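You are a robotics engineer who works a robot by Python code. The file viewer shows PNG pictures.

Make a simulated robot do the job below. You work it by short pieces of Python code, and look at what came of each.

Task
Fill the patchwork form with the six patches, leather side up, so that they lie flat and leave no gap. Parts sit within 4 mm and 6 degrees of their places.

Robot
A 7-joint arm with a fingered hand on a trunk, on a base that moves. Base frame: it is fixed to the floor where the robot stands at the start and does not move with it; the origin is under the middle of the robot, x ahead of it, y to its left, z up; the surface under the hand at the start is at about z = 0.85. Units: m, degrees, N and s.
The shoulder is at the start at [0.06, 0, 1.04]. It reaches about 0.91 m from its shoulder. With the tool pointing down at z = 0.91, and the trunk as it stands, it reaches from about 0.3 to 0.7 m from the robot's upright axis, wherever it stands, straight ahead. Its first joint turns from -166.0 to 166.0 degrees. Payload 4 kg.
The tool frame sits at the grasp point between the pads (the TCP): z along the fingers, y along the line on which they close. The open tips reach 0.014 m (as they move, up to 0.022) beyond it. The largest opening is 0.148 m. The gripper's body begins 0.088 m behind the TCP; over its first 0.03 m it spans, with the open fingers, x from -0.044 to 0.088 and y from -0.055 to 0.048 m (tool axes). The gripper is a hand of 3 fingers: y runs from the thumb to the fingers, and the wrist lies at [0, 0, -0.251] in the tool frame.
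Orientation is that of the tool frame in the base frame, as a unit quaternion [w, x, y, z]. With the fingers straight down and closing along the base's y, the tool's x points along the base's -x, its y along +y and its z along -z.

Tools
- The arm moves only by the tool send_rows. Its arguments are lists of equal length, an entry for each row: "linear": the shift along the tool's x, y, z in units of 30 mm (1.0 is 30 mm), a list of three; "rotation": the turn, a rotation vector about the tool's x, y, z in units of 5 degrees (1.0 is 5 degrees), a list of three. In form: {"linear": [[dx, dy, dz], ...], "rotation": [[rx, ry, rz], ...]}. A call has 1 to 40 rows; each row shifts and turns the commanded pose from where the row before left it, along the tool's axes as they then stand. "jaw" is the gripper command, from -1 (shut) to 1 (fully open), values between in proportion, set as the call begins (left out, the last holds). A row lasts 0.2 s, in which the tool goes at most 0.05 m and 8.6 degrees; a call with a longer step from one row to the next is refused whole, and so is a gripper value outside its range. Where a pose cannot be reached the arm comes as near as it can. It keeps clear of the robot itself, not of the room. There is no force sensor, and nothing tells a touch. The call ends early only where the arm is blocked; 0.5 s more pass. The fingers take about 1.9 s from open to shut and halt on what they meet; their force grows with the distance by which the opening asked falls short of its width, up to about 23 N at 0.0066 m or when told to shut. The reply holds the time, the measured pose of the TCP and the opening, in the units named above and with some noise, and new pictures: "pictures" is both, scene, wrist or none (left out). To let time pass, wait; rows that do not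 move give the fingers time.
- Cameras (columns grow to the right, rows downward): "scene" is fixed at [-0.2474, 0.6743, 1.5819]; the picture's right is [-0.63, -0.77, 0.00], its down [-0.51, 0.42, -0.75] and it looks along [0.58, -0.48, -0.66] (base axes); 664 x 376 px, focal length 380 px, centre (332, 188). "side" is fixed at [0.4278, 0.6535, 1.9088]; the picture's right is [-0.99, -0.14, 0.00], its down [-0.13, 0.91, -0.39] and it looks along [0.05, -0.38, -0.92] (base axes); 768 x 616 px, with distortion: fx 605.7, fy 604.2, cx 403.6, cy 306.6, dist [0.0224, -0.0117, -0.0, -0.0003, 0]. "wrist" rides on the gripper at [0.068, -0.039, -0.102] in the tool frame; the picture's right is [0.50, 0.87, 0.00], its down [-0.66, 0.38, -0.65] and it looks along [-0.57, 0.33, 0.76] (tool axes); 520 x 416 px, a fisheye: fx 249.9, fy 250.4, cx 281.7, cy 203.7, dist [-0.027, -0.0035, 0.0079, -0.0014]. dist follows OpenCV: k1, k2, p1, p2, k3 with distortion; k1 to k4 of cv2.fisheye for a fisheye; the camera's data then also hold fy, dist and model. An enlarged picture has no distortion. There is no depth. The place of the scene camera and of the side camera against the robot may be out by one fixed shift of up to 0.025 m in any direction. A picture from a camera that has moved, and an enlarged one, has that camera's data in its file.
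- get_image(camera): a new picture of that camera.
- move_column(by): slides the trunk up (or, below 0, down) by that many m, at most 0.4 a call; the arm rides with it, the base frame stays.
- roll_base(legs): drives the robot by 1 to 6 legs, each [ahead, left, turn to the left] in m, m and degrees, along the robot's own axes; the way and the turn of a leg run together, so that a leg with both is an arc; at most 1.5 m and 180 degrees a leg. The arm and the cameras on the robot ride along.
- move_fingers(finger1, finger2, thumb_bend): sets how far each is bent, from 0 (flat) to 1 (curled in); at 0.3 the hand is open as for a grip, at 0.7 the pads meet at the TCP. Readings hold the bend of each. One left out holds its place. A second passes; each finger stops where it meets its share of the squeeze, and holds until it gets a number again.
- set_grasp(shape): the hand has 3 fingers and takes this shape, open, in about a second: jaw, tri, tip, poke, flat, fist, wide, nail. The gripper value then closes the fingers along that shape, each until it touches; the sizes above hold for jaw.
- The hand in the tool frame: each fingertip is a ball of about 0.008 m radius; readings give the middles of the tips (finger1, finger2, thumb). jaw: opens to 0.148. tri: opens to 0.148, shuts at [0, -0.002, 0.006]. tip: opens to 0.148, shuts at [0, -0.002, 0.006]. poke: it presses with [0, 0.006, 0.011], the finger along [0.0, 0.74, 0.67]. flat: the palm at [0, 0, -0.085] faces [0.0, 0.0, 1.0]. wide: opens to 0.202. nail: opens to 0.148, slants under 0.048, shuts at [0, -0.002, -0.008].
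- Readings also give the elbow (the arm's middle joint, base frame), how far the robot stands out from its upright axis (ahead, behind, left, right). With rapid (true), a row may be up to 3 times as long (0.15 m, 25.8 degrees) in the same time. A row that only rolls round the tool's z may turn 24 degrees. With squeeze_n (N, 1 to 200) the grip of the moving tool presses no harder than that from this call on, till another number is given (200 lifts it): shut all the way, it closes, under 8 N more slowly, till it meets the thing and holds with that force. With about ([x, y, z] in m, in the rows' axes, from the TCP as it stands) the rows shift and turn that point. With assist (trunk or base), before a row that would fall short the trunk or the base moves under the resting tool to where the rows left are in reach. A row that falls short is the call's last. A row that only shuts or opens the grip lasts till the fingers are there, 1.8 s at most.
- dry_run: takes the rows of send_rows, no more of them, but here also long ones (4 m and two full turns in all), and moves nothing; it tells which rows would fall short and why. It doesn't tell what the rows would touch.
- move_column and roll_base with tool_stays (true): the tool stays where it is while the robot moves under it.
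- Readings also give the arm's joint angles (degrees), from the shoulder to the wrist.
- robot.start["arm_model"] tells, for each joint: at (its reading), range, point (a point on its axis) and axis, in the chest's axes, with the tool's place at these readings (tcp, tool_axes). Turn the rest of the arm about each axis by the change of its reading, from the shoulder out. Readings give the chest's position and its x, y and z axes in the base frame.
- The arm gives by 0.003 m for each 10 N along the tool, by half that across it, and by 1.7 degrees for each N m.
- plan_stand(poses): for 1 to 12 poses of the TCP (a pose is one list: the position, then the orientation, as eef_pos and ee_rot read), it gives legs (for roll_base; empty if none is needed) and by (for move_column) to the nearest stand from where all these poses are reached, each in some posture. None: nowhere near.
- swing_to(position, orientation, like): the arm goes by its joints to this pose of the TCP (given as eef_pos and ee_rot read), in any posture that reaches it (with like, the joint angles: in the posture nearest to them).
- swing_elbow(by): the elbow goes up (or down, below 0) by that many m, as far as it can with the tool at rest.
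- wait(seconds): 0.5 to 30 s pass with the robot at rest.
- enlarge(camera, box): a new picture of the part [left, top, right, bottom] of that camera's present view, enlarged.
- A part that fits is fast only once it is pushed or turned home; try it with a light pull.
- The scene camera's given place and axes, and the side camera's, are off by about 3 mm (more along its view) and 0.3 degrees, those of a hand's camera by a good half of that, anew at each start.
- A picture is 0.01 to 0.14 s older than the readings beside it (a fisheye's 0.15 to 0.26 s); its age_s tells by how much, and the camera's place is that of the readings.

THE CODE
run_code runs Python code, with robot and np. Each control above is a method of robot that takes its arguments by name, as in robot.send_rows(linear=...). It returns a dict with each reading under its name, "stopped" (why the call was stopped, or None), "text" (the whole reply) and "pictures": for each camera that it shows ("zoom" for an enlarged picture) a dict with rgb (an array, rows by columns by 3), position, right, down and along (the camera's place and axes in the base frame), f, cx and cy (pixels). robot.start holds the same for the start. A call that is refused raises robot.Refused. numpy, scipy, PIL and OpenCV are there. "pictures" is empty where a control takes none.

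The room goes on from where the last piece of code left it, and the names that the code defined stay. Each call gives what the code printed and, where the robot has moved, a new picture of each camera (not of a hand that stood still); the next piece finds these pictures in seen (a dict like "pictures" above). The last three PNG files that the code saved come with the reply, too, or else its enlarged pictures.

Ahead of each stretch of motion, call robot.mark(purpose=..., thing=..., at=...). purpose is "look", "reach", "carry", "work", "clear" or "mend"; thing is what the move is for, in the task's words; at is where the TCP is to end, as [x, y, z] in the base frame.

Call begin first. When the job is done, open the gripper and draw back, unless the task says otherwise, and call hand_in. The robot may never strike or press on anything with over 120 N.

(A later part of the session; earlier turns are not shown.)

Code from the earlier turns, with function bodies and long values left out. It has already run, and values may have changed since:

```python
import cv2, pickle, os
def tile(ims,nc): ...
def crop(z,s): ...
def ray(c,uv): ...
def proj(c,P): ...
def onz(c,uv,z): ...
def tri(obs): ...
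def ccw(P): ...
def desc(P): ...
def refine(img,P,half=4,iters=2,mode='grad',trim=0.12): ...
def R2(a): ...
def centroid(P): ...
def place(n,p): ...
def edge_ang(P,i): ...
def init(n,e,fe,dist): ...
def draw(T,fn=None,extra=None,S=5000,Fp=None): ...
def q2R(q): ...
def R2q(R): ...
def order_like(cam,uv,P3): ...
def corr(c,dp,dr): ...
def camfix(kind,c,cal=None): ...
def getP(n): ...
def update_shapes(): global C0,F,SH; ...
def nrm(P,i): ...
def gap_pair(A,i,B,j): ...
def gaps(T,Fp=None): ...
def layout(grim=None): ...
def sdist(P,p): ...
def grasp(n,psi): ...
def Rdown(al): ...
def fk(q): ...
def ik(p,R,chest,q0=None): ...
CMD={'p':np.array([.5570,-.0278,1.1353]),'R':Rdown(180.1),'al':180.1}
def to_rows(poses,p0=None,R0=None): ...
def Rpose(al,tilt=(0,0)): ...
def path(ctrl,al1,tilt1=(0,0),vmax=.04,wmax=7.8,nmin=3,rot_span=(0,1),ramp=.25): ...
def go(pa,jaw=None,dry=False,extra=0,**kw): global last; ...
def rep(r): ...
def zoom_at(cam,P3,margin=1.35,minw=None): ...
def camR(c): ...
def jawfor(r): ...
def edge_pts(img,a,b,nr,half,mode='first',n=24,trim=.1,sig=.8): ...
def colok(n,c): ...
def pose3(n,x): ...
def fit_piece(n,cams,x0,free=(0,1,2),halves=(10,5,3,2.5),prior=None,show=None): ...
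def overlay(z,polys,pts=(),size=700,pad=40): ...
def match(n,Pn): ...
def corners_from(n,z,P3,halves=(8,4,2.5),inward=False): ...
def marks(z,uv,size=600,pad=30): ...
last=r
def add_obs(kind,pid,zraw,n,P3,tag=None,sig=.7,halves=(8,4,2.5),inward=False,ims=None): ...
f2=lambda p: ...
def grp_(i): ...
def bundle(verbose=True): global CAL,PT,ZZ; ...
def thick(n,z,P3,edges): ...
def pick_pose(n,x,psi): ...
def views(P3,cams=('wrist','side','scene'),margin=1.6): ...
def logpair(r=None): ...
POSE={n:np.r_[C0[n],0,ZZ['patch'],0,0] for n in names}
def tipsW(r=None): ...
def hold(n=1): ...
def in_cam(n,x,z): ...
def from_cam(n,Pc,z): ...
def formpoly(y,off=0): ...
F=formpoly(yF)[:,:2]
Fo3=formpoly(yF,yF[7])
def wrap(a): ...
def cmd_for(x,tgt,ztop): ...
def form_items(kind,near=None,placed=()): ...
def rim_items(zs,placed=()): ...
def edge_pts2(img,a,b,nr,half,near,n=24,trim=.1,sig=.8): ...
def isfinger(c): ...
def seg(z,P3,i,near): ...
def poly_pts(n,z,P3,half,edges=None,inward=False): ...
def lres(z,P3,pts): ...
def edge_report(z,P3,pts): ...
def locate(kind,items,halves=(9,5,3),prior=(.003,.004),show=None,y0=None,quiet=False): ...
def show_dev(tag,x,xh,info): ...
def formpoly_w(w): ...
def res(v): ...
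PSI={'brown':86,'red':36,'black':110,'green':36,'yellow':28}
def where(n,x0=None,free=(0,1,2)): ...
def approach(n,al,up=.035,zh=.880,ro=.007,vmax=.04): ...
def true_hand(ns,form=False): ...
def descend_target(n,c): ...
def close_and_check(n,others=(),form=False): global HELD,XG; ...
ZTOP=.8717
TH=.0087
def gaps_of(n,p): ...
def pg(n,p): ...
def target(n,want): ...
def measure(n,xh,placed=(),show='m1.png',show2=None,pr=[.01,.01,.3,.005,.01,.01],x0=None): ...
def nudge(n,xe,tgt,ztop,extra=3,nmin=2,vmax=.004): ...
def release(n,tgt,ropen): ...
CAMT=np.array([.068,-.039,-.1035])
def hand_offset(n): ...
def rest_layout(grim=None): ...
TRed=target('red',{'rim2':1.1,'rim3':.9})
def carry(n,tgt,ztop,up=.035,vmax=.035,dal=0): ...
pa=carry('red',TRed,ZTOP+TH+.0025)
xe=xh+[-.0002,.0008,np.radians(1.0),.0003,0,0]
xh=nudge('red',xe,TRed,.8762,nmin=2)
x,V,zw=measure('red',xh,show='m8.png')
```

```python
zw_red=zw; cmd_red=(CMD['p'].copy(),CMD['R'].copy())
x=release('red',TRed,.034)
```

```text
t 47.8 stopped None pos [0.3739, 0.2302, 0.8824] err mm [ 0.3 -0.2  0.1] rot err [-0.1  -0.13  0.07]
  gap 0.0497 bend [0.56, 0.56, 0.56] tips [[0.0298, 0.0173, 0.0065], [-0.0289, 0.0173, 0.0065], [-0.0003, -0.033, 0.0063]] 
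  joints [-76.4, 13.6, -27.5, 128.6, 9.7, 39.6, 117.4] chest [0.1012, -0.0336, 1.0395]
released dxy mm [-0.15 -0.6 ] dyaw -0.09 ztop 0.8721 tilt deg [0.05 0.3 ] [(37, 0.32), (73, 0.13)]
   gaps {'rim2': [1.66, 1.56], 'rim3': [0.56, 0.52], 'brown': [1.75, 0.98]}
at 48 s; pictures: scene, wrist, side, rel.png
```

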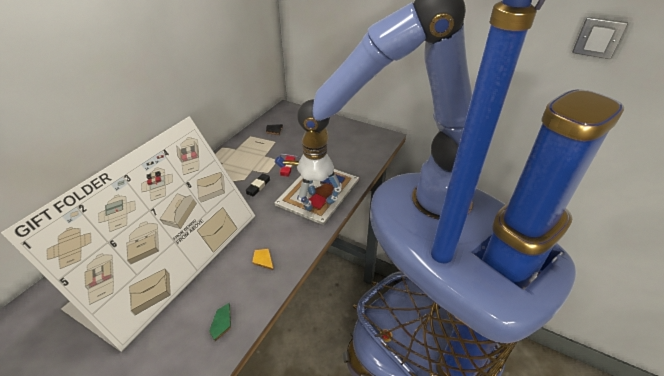

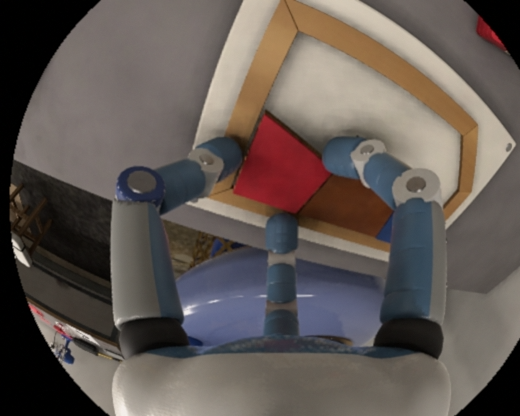

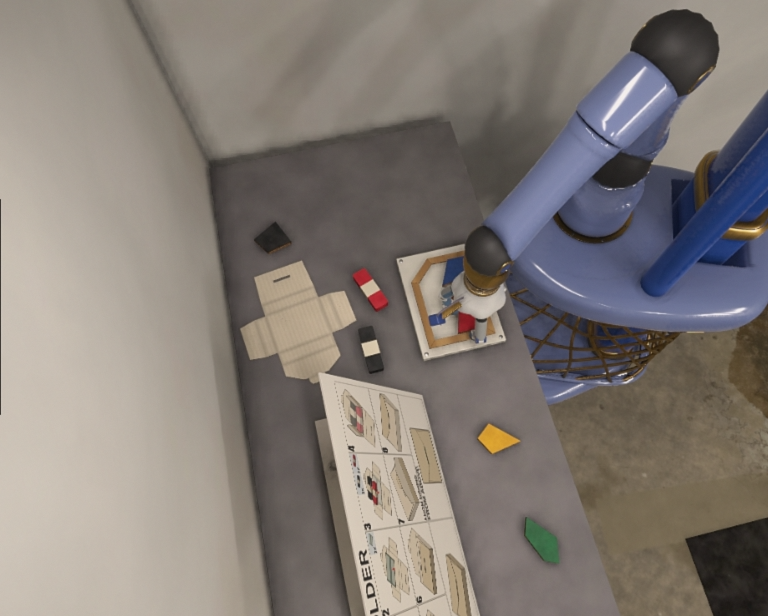

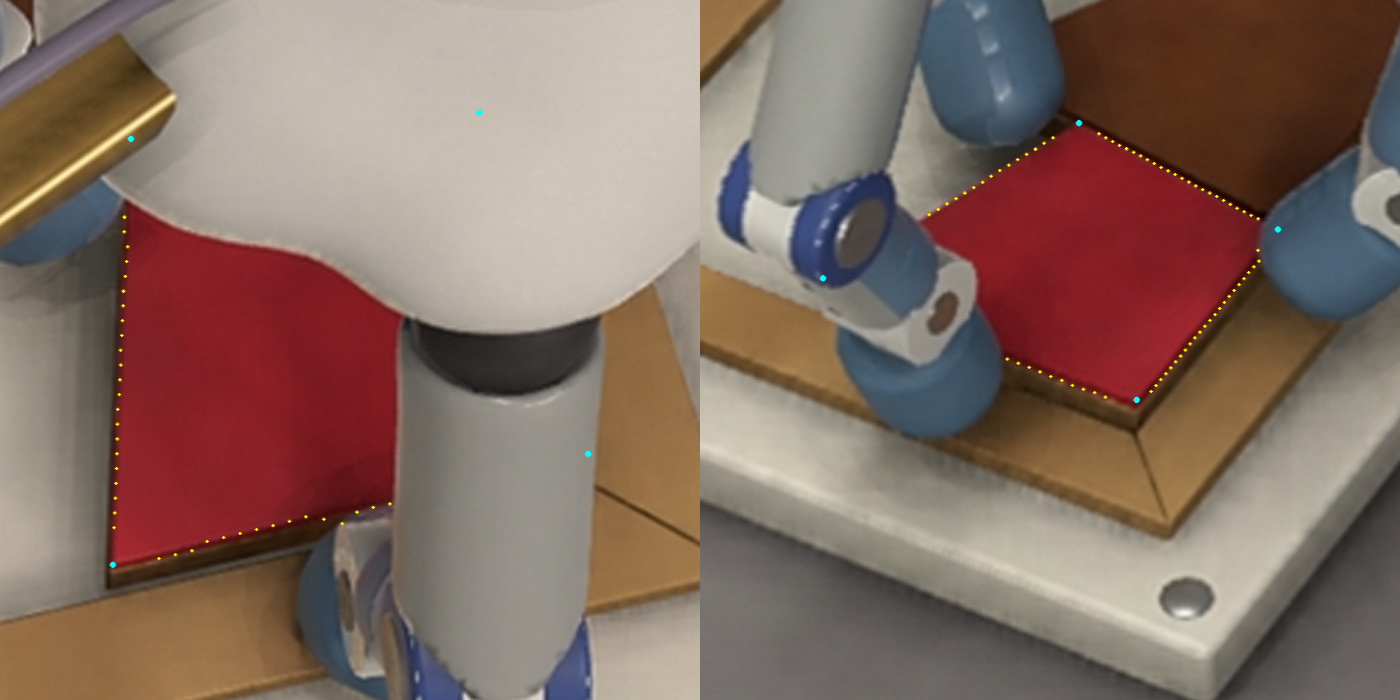

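```python
POSE['red']=np.r_[x[:3],.8718,0,0]; PLACED=['blue','brown','red']
def lift_clear(n,h=.016):
    p=CMD['p']+[0,0,h]; robot.mark(purpose='clear',thing='the %s patch'%n,at=[float(v) for v in p])
    go(([(CMD['p']+[0,0,h*.4],CMD['R']),(p,CMD['R'])],CMD['al'],CMD['tilt']),pictures='none')
def approach2(n,al,up=.03,zh=.881,ro=.007,vmax=.04,off=(0,0)):
    x=POSE[n]; p,g=pick_pose(n,x,PSI[n]); assert abs(wrap((al-PSI[n]-30)*3))<1e-6
    al=al+np.degrees(x[2]); p0=CMD['p']; pt=np.r_[p+off,zh]; print(n,pt,al,g['r'])
    robot.mark(purpose='reach',thing='the %s patch'%n,at=[float(pt[0]),float(pt[1]),0.8665])
    pa=path([p0+[0,0,up]+.1*(pt-p0),pt+[0,0,up*2.2],pt],al,vmax=vmax,rot_span=(0,.92),ramp=.2)
    lin,rot=to_rows(pa[0]); t=robot.dry_run(linear=lin,rotation=rot)['text']; print(len(lin),t); assert t.startswith('every row')
    return pa,jawfor(g['r']+ro)
lift_clear('red')
pa,jw=approach2('black',140,off=(0,.001))
r=go(pa,jaw=jw,extra=3); logpair()
for n in PLACED: POSE[n]=where(n,free=range(4))
TR=rest_layout(.0009)
POSE['black']=where('black')
c=true_hand(['black'])
pt=descend_target('black',c); print(pt)
```

```text
t 48.6 stopped None pos [0.3736, 0.2297, 0.898] err mm [ 0.  -0.7 -0.3] rot err [-0.1  -0.13 -0.05]
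  gap 0.0498 bend [0.56, 0.56, 0.56] tips [[0.0287, 0.0173, 0.0066], [-0.0289, 0.0173, 0.0065], [-0.0003, -0.033, 0.0063]] 
  joints [-77.2, 11.3, -28.0, 127.9, 7.8, 42.2, 119.2] chest [0.1012, -0.0337, 1.0395]
black [0.7759 0.1109 0.881 ] 139.9583408567574 0.03291701024149185
22 every row is in reach
fingertips at the last pose, as now bent (base frame): [[0.765, 0.142, 0.874], [0.81, 0.105, 0.874], [0.755, 0.085, 0.875]]
t 53.7 stopped None pos [0.7751, 0.1116, 0.8811] err mm [-0.8  0.7  0.1] rot err [-0.22  0.08 -0.09]
  gap 0.0635 bend [0.53, 0.53, 0.53] tips [[0.0349, 0.0195, 0.0053], [-0.0337, 0.0199, 0.0065], [-0.0007, -0.0399, 0.0058]] 
  joints [-16.2, 60.1, -7.4, 44.4, 6.4, 75.9, -38.9] chest [0.1014, -0.0336, 1.0394]
cam in tool [ 0.0659 -0.0378 -0.1018] cam in cmd [ 0.0671 -0.0373 -0.102 ]
blue dxy mm [ 0.02 -0.02] dyaw -0.06 ztop 0.8718 tilt deg [0. 0.] [(87, 0.16), (96, 0.13)]
brown dxy mm [-0.04 -0.1 ] dyaw -0.28 ztop 0.8720 tilt deg [0. 0.] [(82, 0.35), (96, 0.08)]
red dxy mm [ 0.13 -0.04] dyaw 0.16 ztop 0.8718 tilt deg [0. 0.] [(96, 0.32), (96, 0.17)]
{('blue', 'rim3'): [0.6, 0.6], ('blue', 'rim4'): [0.5, 0.6], ('brown', 'rim3'): [0.8, 1.6], ('red', 'rim2'): [1.7, 1.7], ('red', 'rim3'): [0.6, 0.7], ('black', 'rim1'): [0.7, 0.9], ('black', 'rim2'): [0.9, 1.1], ('yellow', 'rim1'): [0.7, 0.9], ('green', 'rim0'): [1.0, 0.8], ('green', 'rim1'): [1.2, 1.0], ('green', 'rim4'): [1.0, 0.9], ('black', 'red'): [1.5, 1.6], ('black', 'yellow'): [1.7, 1.5], ('black', 'brown'): [1.8, 1.6], ('red', 'brown'): [1.6, 1.1], ('yellow', 'brown'): [1.7, 1.3], ('yellow', 'green'): [1.4, 1.7], ('yellow', 'blue'): [1.6, 1.7], ('brown', 'blue'): [0.9, 1.2], ('green', 'blue'): [1.8, 1.9]}
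black dxy mm [-0.02  0.05] dyaw 0.12 ztop 0.8598 tilt deg [0. 0.] [(65, 0.13), (77, 0.17)]
wrist cam shift (base) mm [-2.1  -1.97  0.72] rot deg [-0.09 -0.29  0.19] [('black', 96, 0.1)]
true cam in cmd frame [ 0.0691 -0.0401 -0.1039]
needed move mm [  0.7   1.  -14.6]
[0.7766 0.1119 0.8664]
at 54 s; pictures: scene, wrist, side, 405_zoom.png, 407_zoom.png, 409_zoom.png
```

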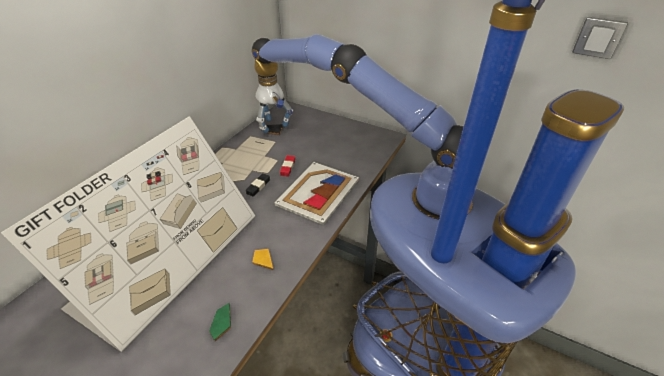

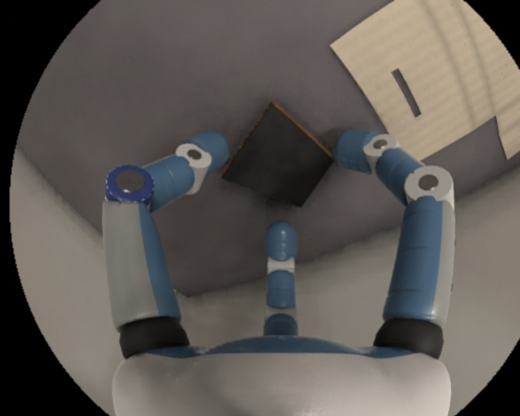

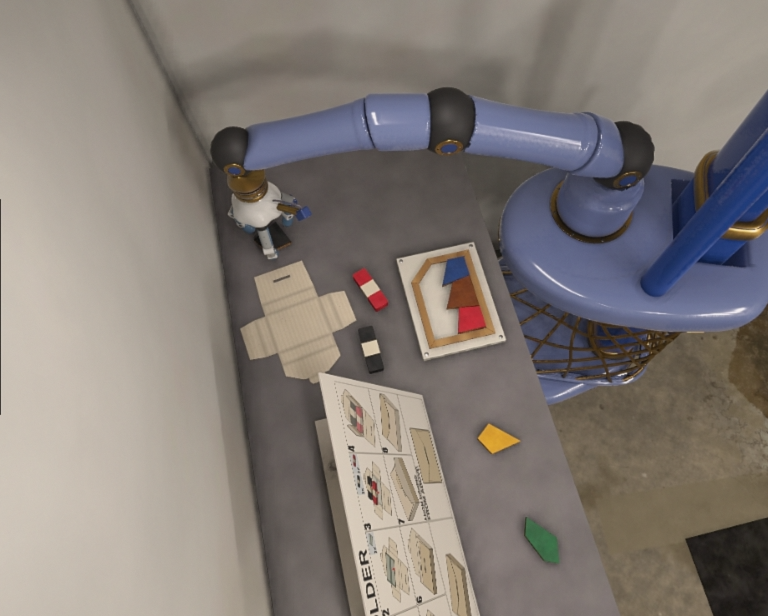

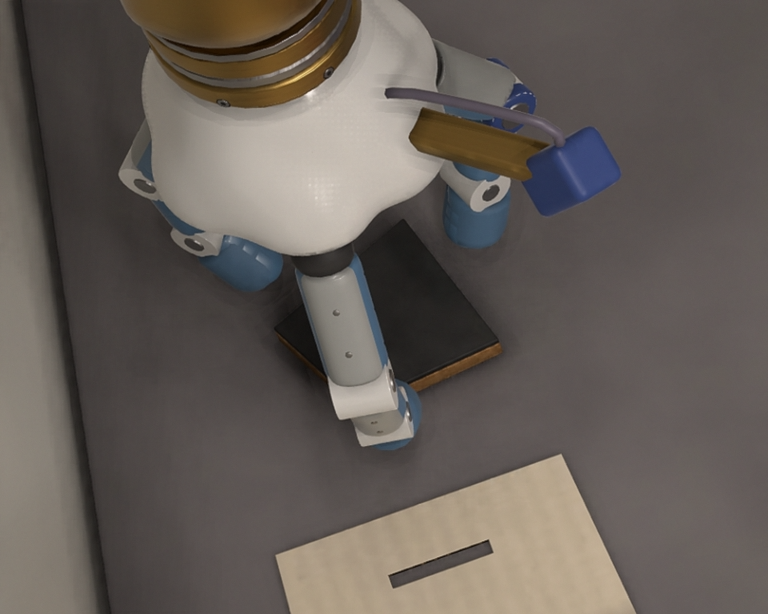

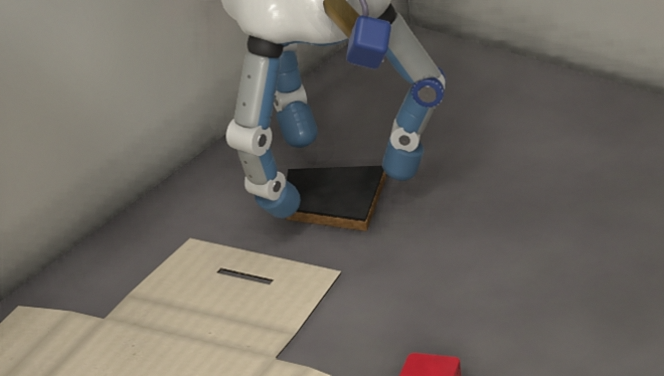

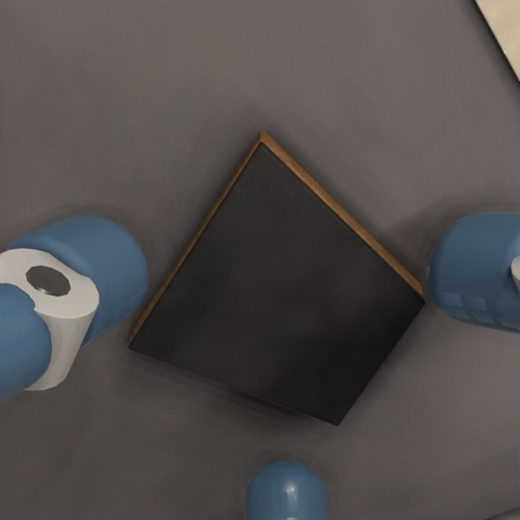

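```python
r=go(path([np.r_[pt[:2],CMD['p'][2]-.004],pt],CMD['al'],vmax=.007))
r=close_and_check('black')
o_place=zw_red['position']-(cmd_red[0]+cmd_red[1]@CAMT); print('o_place red',o_place*1000, 'pick',hand_offset('black')*1000)
```

```text
t 54.8 stopped None pos [0.7764, 0.1116, 0.8666] err mm [-0.2 -0.3  0.2] rot err [-0.25 -0.03 -0.09]
  gap 0.0635 bend [0.53, 0.53, 0.53] tips [[0.0349, 0.0195, 0.0053], [-0.0337, 0.0199, 0.0065], [-0.0007, -0.0399, 0.0058]] 
  joints [-16.2, 61.2, -7.3, 44.9, 6.4, 74.3, -39.0] chest [0.1012, -0.0337, 1.0395]
t 56.0 stopped None pos [0.7765, 0.1116, 0.8668] err mm [-0.1 -0.3  0.4] rot err [-0.25 -0.03 -0.09]
  gap 0.0482 bend [0.56, 0.57, 0.57] tips [[0.0295, 0.0173, 0.0057], [-0.0276, 0.0161, 0.0058], [0.0002, -0.0308, 0.0065]] 
  joints [-16.2, 61.1, -7.3, 44.9, 6.4, 74.3, -39.0] chest [0.1013, -0.0337, 1.0394]
cam in tool [ 0.0662 -0.0382 -0.1022] cam in cmd [ 0.0665 -0.038  -0.1025]
gripped dxy mm [2.23 1.86] dyaw 0.08 ztop 0.8598 tilt deg [0. 0.] [(56, 0.14), (47, 0.2)]
wrist cam shift (base) mm [-1.15 -1.97  1.03] rot deg [0.07 0.01 0.11] [('black', 73, 0.07)]
cam z 0.9711398228406525
o_place red [ 1.3558 -1.0163  1.6811] pick [-0.6567 -1.0872  1.2284]
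at 56 s; pictures: scene, wrist, side, grip.png
```

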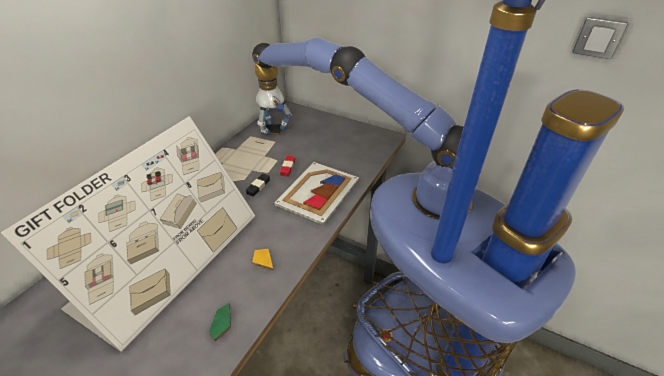

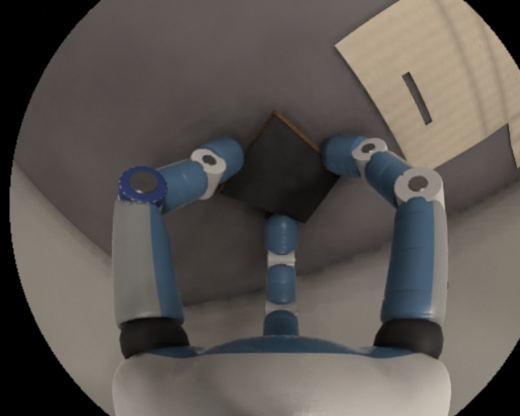

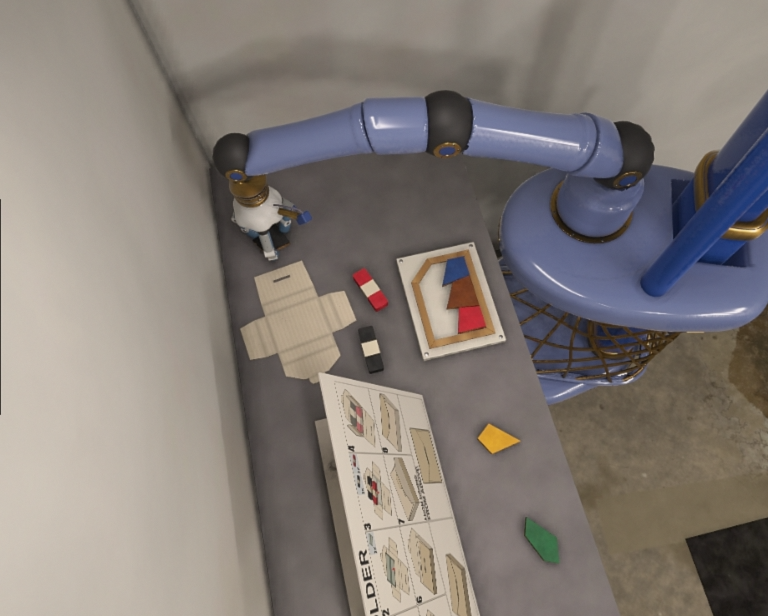

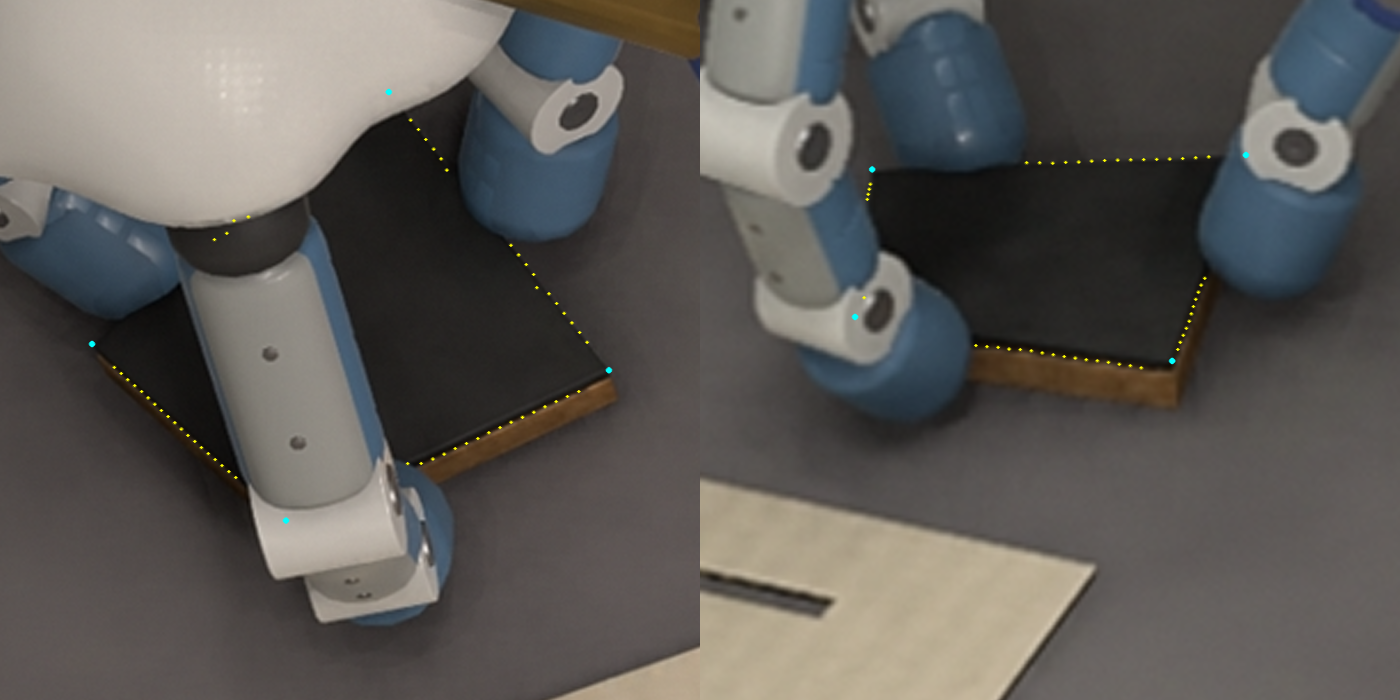

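```python
o_place=np.array([.0021,-.0013,.0011]); ZTOP=.8718
TK=target('black',{'rim1':1.15,'rim2':1.2})
pa=carry('black',TK,ZTOP+TH+.003)
r=go(pa,extra=3); logpair()
xh=np.r_[TK,ZTOP+TH+.003,0,0]
x,V,zw=measure('black',xh,show='m9.png')
```

```text
gaps {'rim1': [1.15, 1.15], 'rim2': [1.2, 1.2], 'red': [1.24, 1.2], 'brown': [1.62, 1.37]}
[0.421  0.244  0.8903] 197.0664502745203
rows 17 [[0.777, 0.112, 0.87], [0.777, 0.112, 0.877], [0.776, 0.112, 0.883], [0.765, 0.116, 0.897], [0.739, 0.126, 0.907], [0.709, 0.137, 0.914], [0.678, 0.148, 0.918], [0.647, 0.16, 0.92], [0.617, 0.171, 0.922], [0.586, 0.183, 0.923], [0.555, 0.194, 0.923], [0.524, 0.206, 0.922], [0.493, 0.217, 0.919], [0.463, 0.228, 0.915], [0.436, 0.238, 0.907], [0.423, 0.243, 0.896], [0.421, 0.244, 0.89]]
every row is in reach
fingertips at the last pose, as now bent (base frame): [[0.389, 0.251, 0.885], [0.443, 0.267, 0.885], [0.431, 0.214, 0.885]]
t 60.1 stopped None pos [0.421, 0.2439, 0.8902] err mm [ 0.  -0.1 -0.1] rot err [-0.1  -0.13  0.07]
  gap 0.048 bend [0.57, 0.57, 0.57] tips [[0.0284, 0.0162, 0.0059], [-0.0276, 0.0161, 0.0058], [0.0008, -0.0302, 0.0055]] 
  joints [-39.4, 17.2, 8.7, 119.8, -3.8, 43.3, -56.6] chest [0.1012, -0.0336, 1.0398]
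cam in tool [ 0.0661 -0.0385 -0.102 ] cam in cmd [ 0.0663 -0.0384 -0.1019]
wrist cam shift (base) mm [ 1.99 -2.66  0.05] rot deg [ 0.19  0.08 -0.  ] [('F', 36, 0.27), ('F', 29, 0.23), ('F', 86, 0.27), ('F', 105, 0.13), ('F', 61, 0.32), ('F', 105, 0.22)]
rigid dxy mm [-0.6   0.18] dyaw 0.09 ztop 0.8824 tilt deg [0.44 0.12] 
wrist dxy mm [-0.76  0.52] dyaw 0.49 ztop 0.8821 tilt deg [-1.29 -0.35] [(76, 0.07)]
fixed dxy mm [-1.31  0.42] dyaw 0.44 ztop 0.8820 tilt deg [-1.12 -0.98] [(34, 0.1), (48, 0.05)]
all   dxy mm [-0.76  0.59] dyaw 0.45 ztop 0.8820 tilt deg [-1.32 -0.43] [(77, 0.12), (34, 0.16), (48, 0.25)]
     {'e0': (24, -0.03), 'e1n': (18, 0.06), 'e2n': (17, -0.07), 'e3': (18, -0.05)}
     {'e0n': (24, -0.02), 'e1': (5, 0.07), 'e3n': (5, 0.68)}
     {'e0n': (24, -0.01), 'e1n': (1, -0.09), 'e2': (7, -0.15), 'e3': (16, 0.31)}
   gaps {'rim1': [1.41, 1.85], 'rim2': [0.18, 0.51], 'red': [0.37, 0.72], 'brown': [2.14, 2.06]}
at 60 s; pictures: scene, wrist, side, m9.png
```

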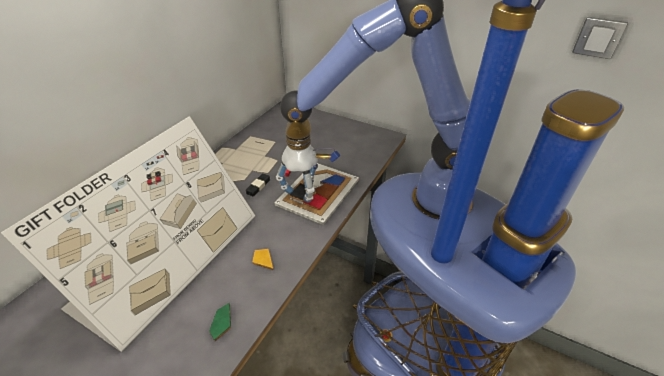

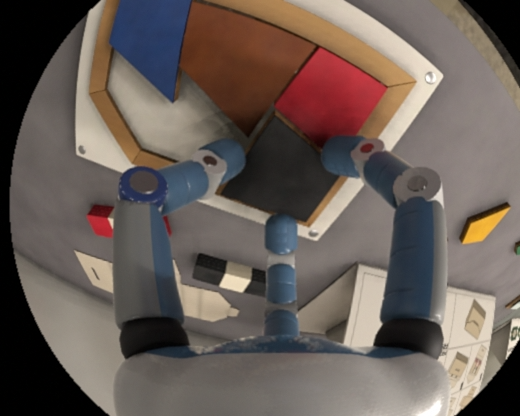

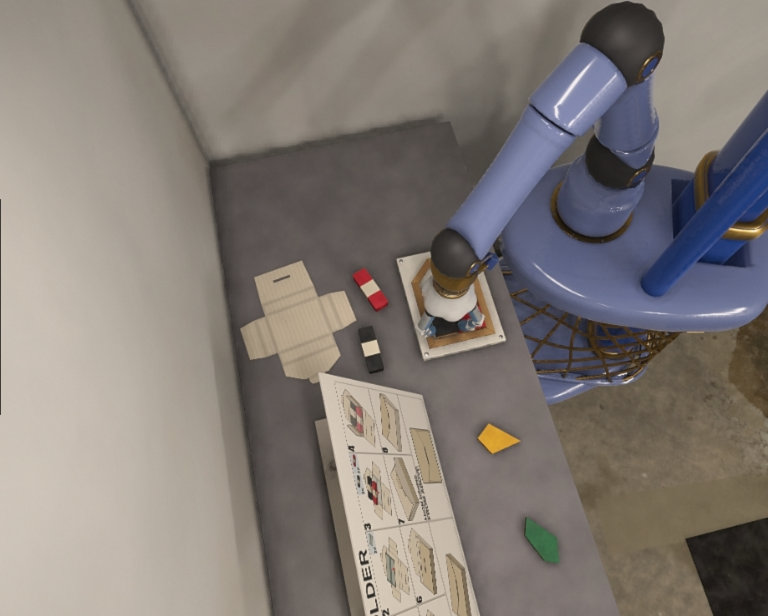

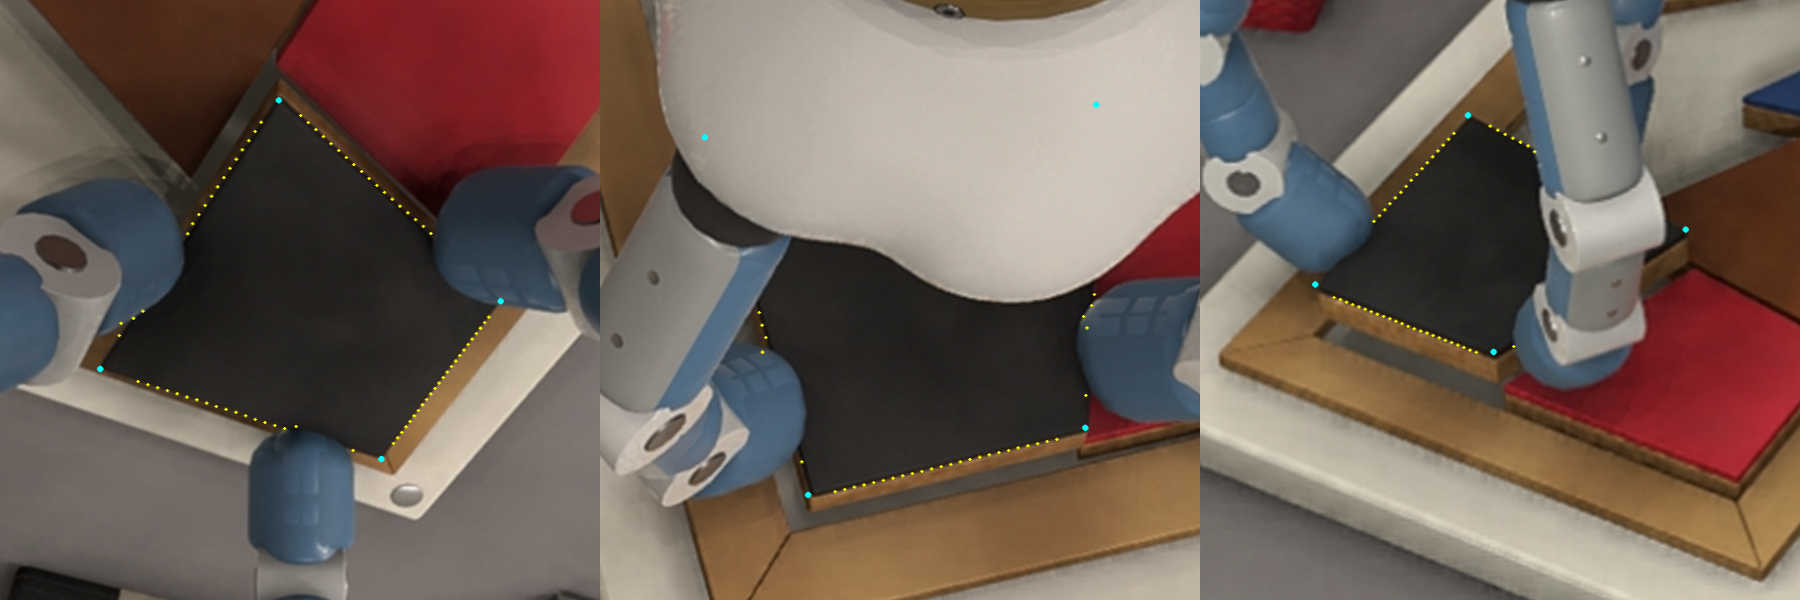

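```python
xe=xh+[-.0009,.00045,np.radians(.7),0,0,0]; xe[3]=.882
xh=nudge('black',xe,TK,.8795,nmin=2)
x,V,zw=measure('black',xh,show='m10.png')
```

```text
move mm [ 0.9  -0.43 -2.5 ] yaw -0.7
t 61.2 stopped None pos [0.4232, 0.2431, 0.888] err mm [ 1.3 -0.4  0.2] rot err [ 0.02 -0.11  0.07]
  gap 0.048 bend [0.57, 0.57, 0.57] tips [[0.0283, 0.0176, 0.0061], [-0.0276, 0.0161, 0.0058], [0.0008, -0.0302, 0.0055]] 
  joints [-39.3, 17.5, 8.5, 119.8, -3.8, 43.0, -56.4] chest [0.1012, -0.0336, 1.0398]
wrist cam shift (base) mm [ 0.96 -1.77  0.36] rot deg [0.31 0.14 0.02] [('F', 36, 0.38), ('F', 38, 0.24), ('F', 84, 0.25), ('F', 100, 0.15), ('F', 61, 0.4), ('F', 104, 0.17)]
rigid dxy mm [ 0.98 -0.74] dyaw -0.43 ztop 0.8803 tilt deg [0.31 0.12] 
wrist dxy mm [ 0.91 -0.05] dyaw -0.48 ztop 0.8799 tilt deg [-1.6  -0.28] [(78, 0.08)]
fixed dxy mm [ 0.46 -0.23] dyaw -0.48 ztop 0.8802 tilt deg [-1.78 -0.54] [(34, 0.17), (50, 0.1)]
all   dxy mm [ 0.86 -0.14] dyaw -0.61 ztop 0.8800 tilt deg [-1.69 -0.22] [(78, 0.13), (35, 0.11), (51, 0.16)]
     {'e0': (24, -0.02), 'e1n': (18, 0.06), 'e2n': (17, 0.03), 'e3': (19, -0.01)}
     {'e0n': (24, 0.0), 'e1': (4, 0.12), 'e3n': (7, 0.52)}
     {'e0n': (24, -0.0), 'e1n': (5, -0.08), 'e2': (6, -0.11), 'e3': (16, 0.1)}
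   gaps {'rim1': [0.72, 0.11], 'rim2': [1.91, 1.47], 'red': [2.3, 1.74], 'brown': [1.6, 1.14]}
at 61 s; pictures: scene, wrist, side, m10.png
```

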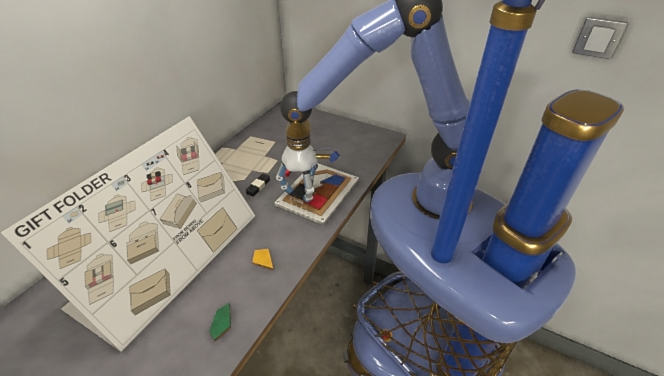

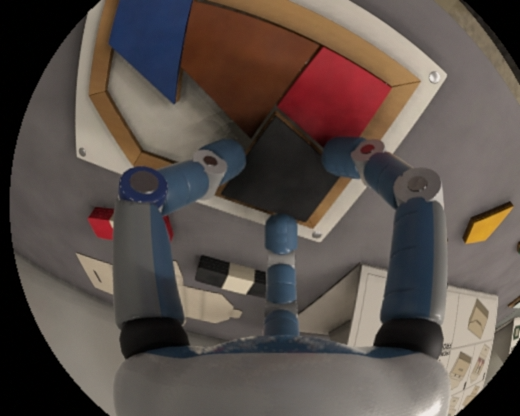

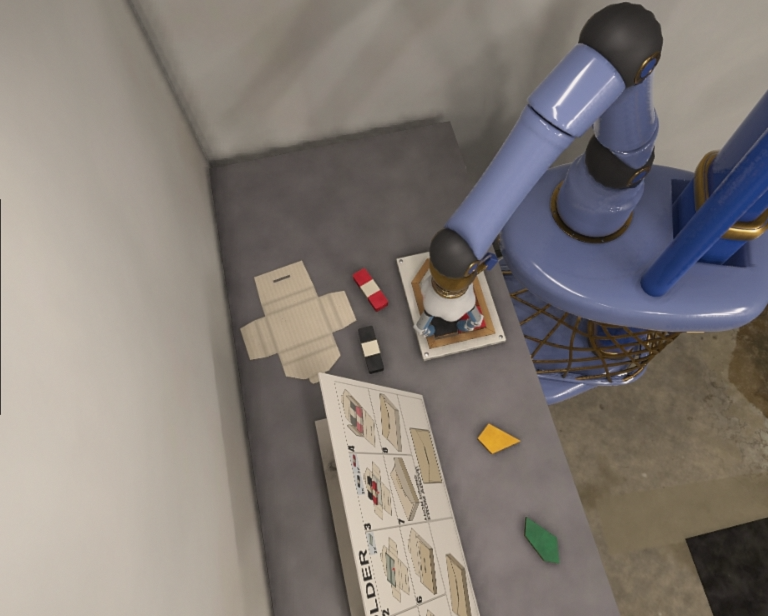

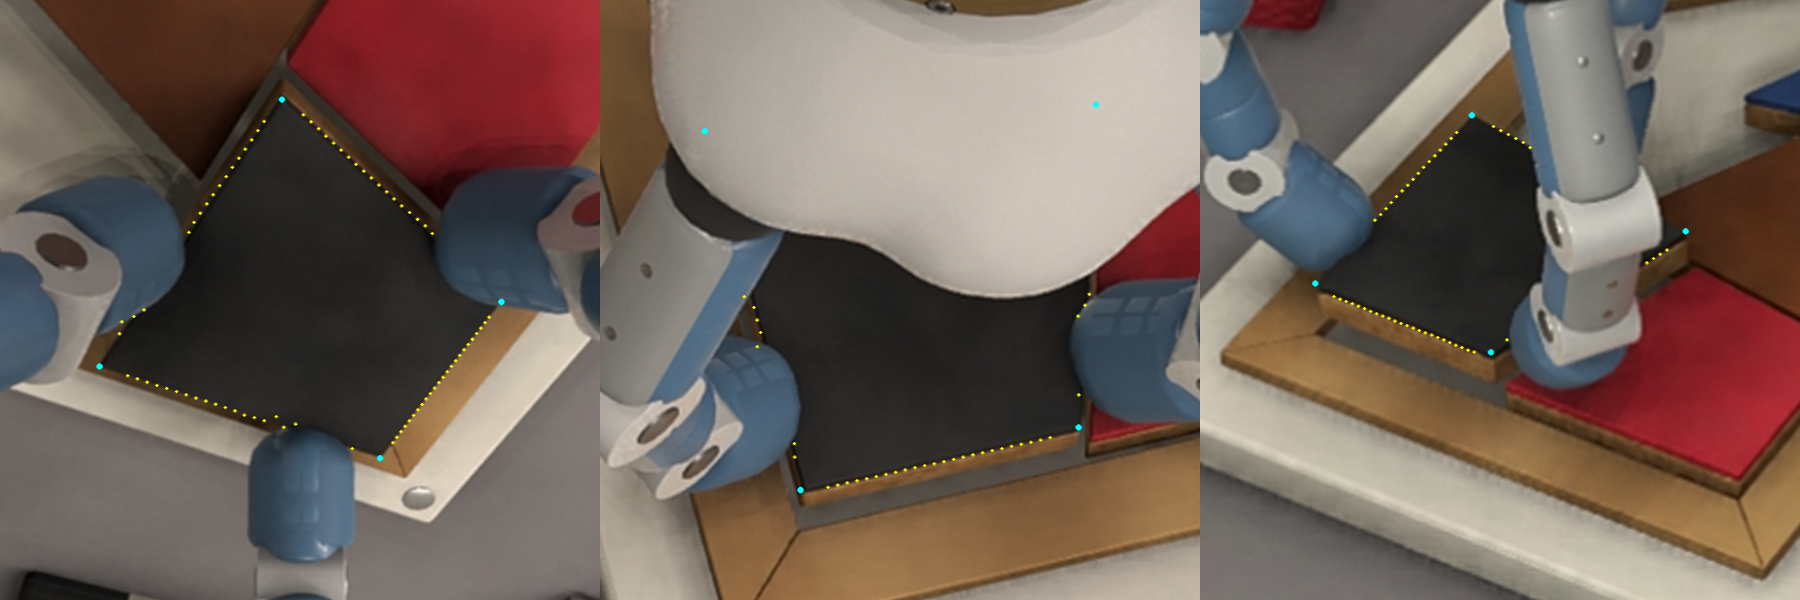

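```python
xe=xh+[.0006,-.0002,np.radians(-.55),0,0,0]; xe[3]=.880
xh=nudge('black',xe,TK,.8792,nmin=2)
x,V,zw=measure('black',xh,show='m11.png')
```

```text
move mm [-0.6   0.18 -0.8 ] yaw 0.55
t 62.3 stopped None pos [0.4225, 0.2448, 0.887] err mm [1.2 1.1 0. ] rot err [0.   0.   0.22]
  gap 0.0461 bend [0.57, 0.57, 0.58] tips [[0.027, 0.0156, 0.0063], [-0.0276, 0.0161, 0.0058], [-0.0006, -0.0299, 0.006]] 
  joints [-39.4, 17.5, 8.7, 119.9, -3.9, 42.9, -56.6] chest [0.1012, -0.0336, 1.0398]
wrist cam shift (base) mm [ 1.53 -2.67 -0.45] rot deg [0.2  0.13 0.09] [('F', 36, 0.34), ('F', 37, 0.24), ('F', 84, 0.24), ('F', 102, 0.11), ('F', 62, 0.39), ('F', 105, 0.2)]
rigid dxy mm [-0.52  0.03] dyaw 0.08 ztop 0.8799 tilt deg [0.26 0.11] 
wrist dxy mm [-0.53  0.4 ] dyaw 0.45 ztop 0.8790 tilt deg [-0.28 -0.  ] [(77, 0.06)]
fixed dxy mm [-0.96  0.05] dyaw 0.56 ztop 0.8793 tilt deg [-0.2  -0.49] [(34, 0.11), (49, 0.1)]
all   dxy mm [-0.61  0.23] dyaw 0.26 ztop 0.8793 tilt deg [-0.45  0.2 ] [(76, 0.15), (33, 0.14), (50, 0.16)]
     {'e0': (24, -0.01), 'e1n': (17, 0.05), 'e2n': (16, 0.05), 'e3': (19, -0.01)}
     {'e0n': (24, 0.04), 'e1': (4, 0.03), 'e3n': (5, 0.47)}
     {'e0n': (24, -0.04), 'e1n': (3, -0.2), 'e2': (7, -0.02), 'e3': (16, 0.11)}
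   gaps {'rim1': [1.5, 1.76], 'rim2': [0.66, 0.84], 'red': [0.56, 0.74], 'brown': [1.85, 1.7]}
at 62 s; pictures: scene, wrist, side, m11.png
```

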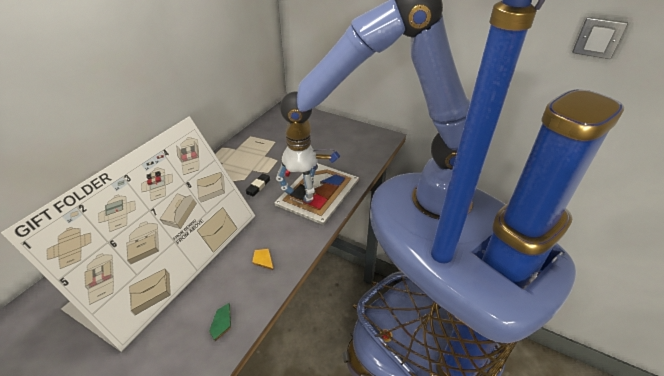

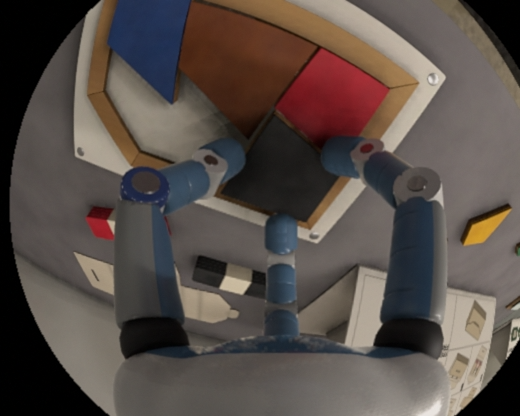

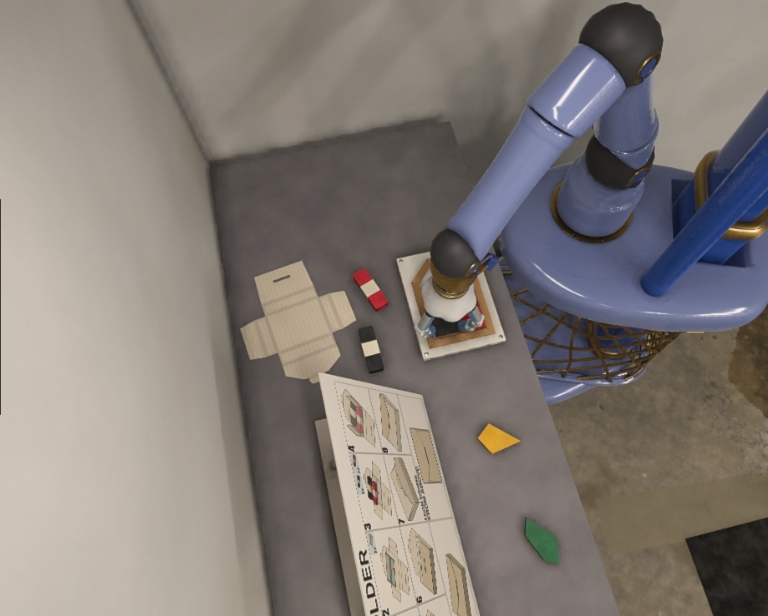

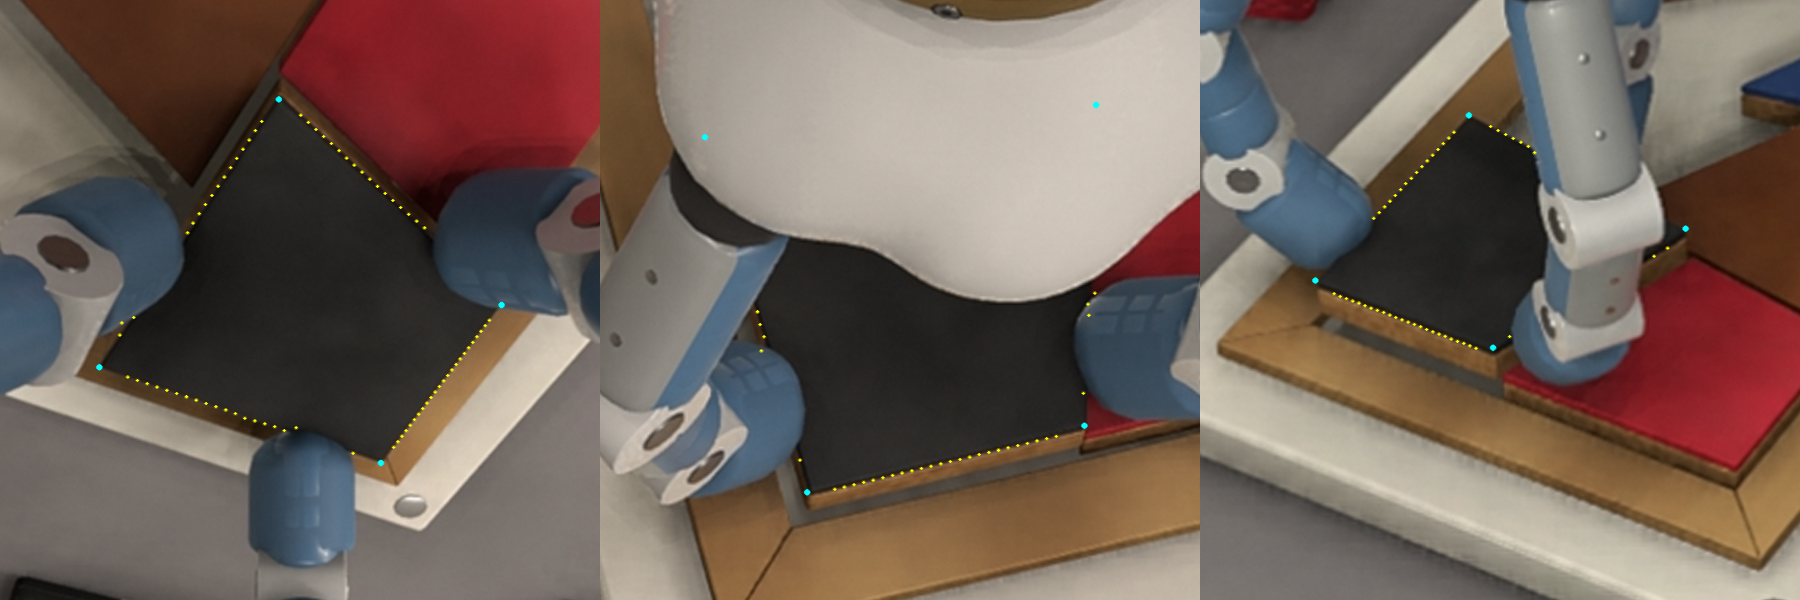

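```python
zw_k=zw; cmd_k=(CMD['p'].copy(),CMD['R'].copy())
x=release('black',TK,.0355)
```

```text
t 63.4 stopped None pos [0.4225, 0.2448, 0.8871] err mm [1.2 1.1 0.1] rot err [0.   0.   0.22]
  gap 0.0538 bend [0.55, 0.55, 0.56] tips [[0.0308, 0.0176, 0.0068], [-0.0317, 0.0185, 0.0053], [-0.0001, -0.0349, 0.0062]] 
  joints [-39.4, 17.5, 8.7, 119.9, -3.9, 42.9, -56.6] chest [0.1012, -0.0336, 1.0398]
released dxy mm [-0.65  0.64] dyaw 1.13 ztop 0.8733 tilt deg [4.67 0.79] [(43, 0.09), (62, 0.06)]
   gaps {'rim1': [0.96, 2.07], 'rim2': [-0.1, 0.71], 'red': [0.25, 1.17], 'brown': [1.82, 1.99]}
at 63 s; pictures: scene, wrist, side, rel.png
```

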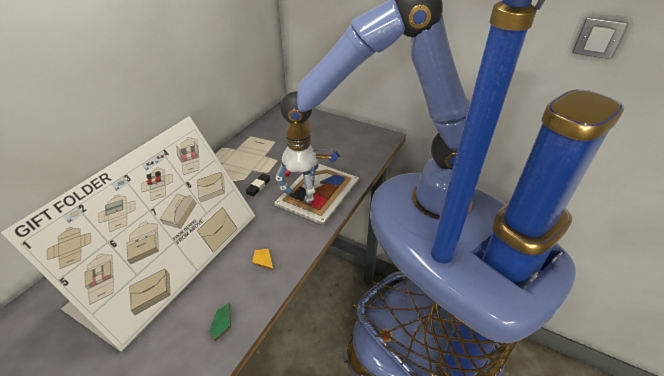

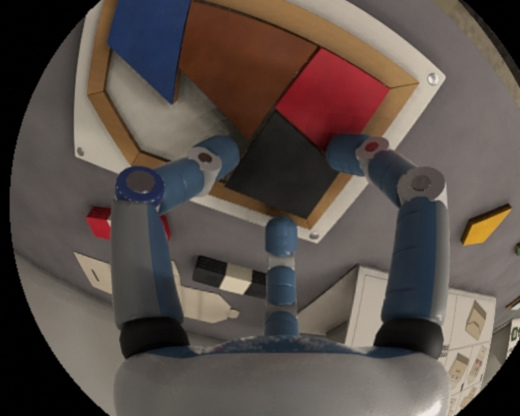

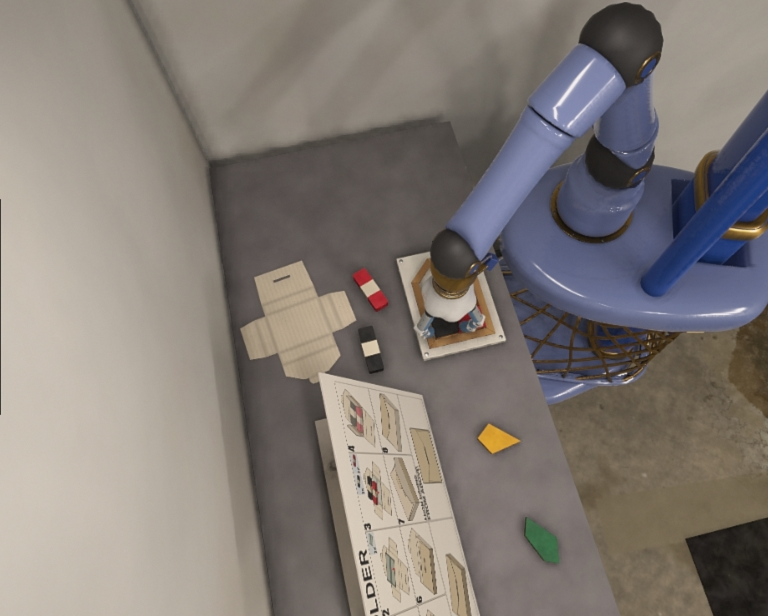

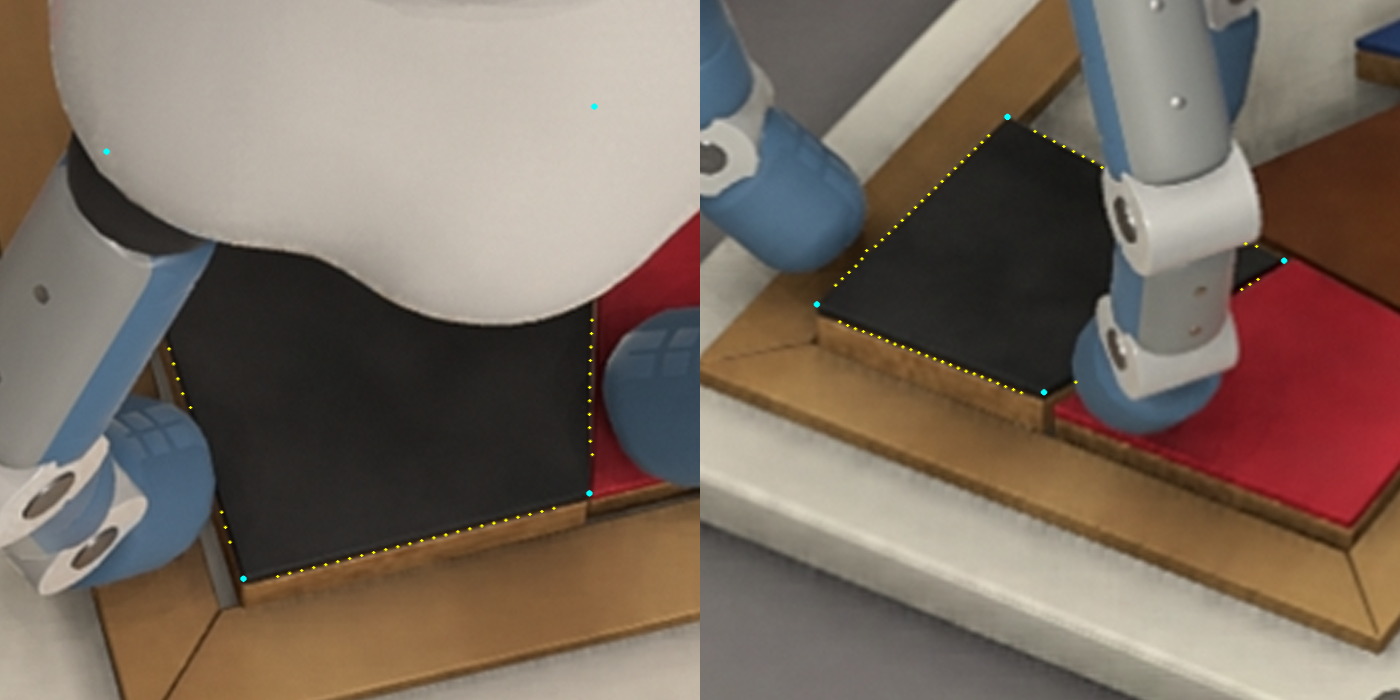

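```python
xk=x.copy(); Pk=pose3('black',xk); print(Pk)
o=zw_k['position']-(cmd_k[0]+cmd_k[1]@CAMT); print('o',o*1000)
tt=np.array(last['fingertips']); tw=CMD['p']+np.r_[o[:2],0]+tt@CMD['R'].T; print('tips',tw)
nO=nrm(F,2); e0=(Pk[1]-Pk[0])[:2]; e0/=np.linalg.norm(e0)
start=Pk[0,:2]+e0*.012+nO*.0115; end=Pk[0,:2]+e0*.012+nO*.0028
dS=start-tw[1,:2]; dE=end-tw[1,:2]; print(dS,dE); print('tips at start',tw[:,:2]+dS,'end',tw[:,:2]+dE)
def ex(im,px):
    for d,cc in((0,(0,160,255)),(dS,(255,0,255)),(dE,(0,200,0))):
        for t in tw[:,:2]+d: cv2.circle(im,tuple(px(t)[0].tolist()),35,cc,2)
    cv2.polylines(im,[px(Fo3[:,:2])],True,(0,0,0),1,cv2.LINE_AA)
T={m:POSE[m][:3] for m in PLACED}; T['black']=xk[:3]; draw(T,'plan2.png',extra=ex,Fp=F,S=4500);
```

```text
[[0.4341 0.2785 0.876 ]
 [0.3961 0.2626 0.8752]
 [0.4002 0.2132 0.8711]
 [0.4558 0.2267 0.8714]]
o [ 1.7177 -1.7417  0.5936]
tips [[0.3884 0.2498 0.8802]
 [0.448  0.2689 0.8817]
 [0.4333 0.2086 0.8808]]
[-0.0292  0.0156] [-0.026   0.0076]
tips at start [[0.3592 0.2655]
 [0.4187 0.2845]
 [0.4041 0.2243]] end [[0.3624 0.2574]
 [0.422  0.2764]
 [0.4073 0.2162]]
at 63 s; pictures: plan2.png
```

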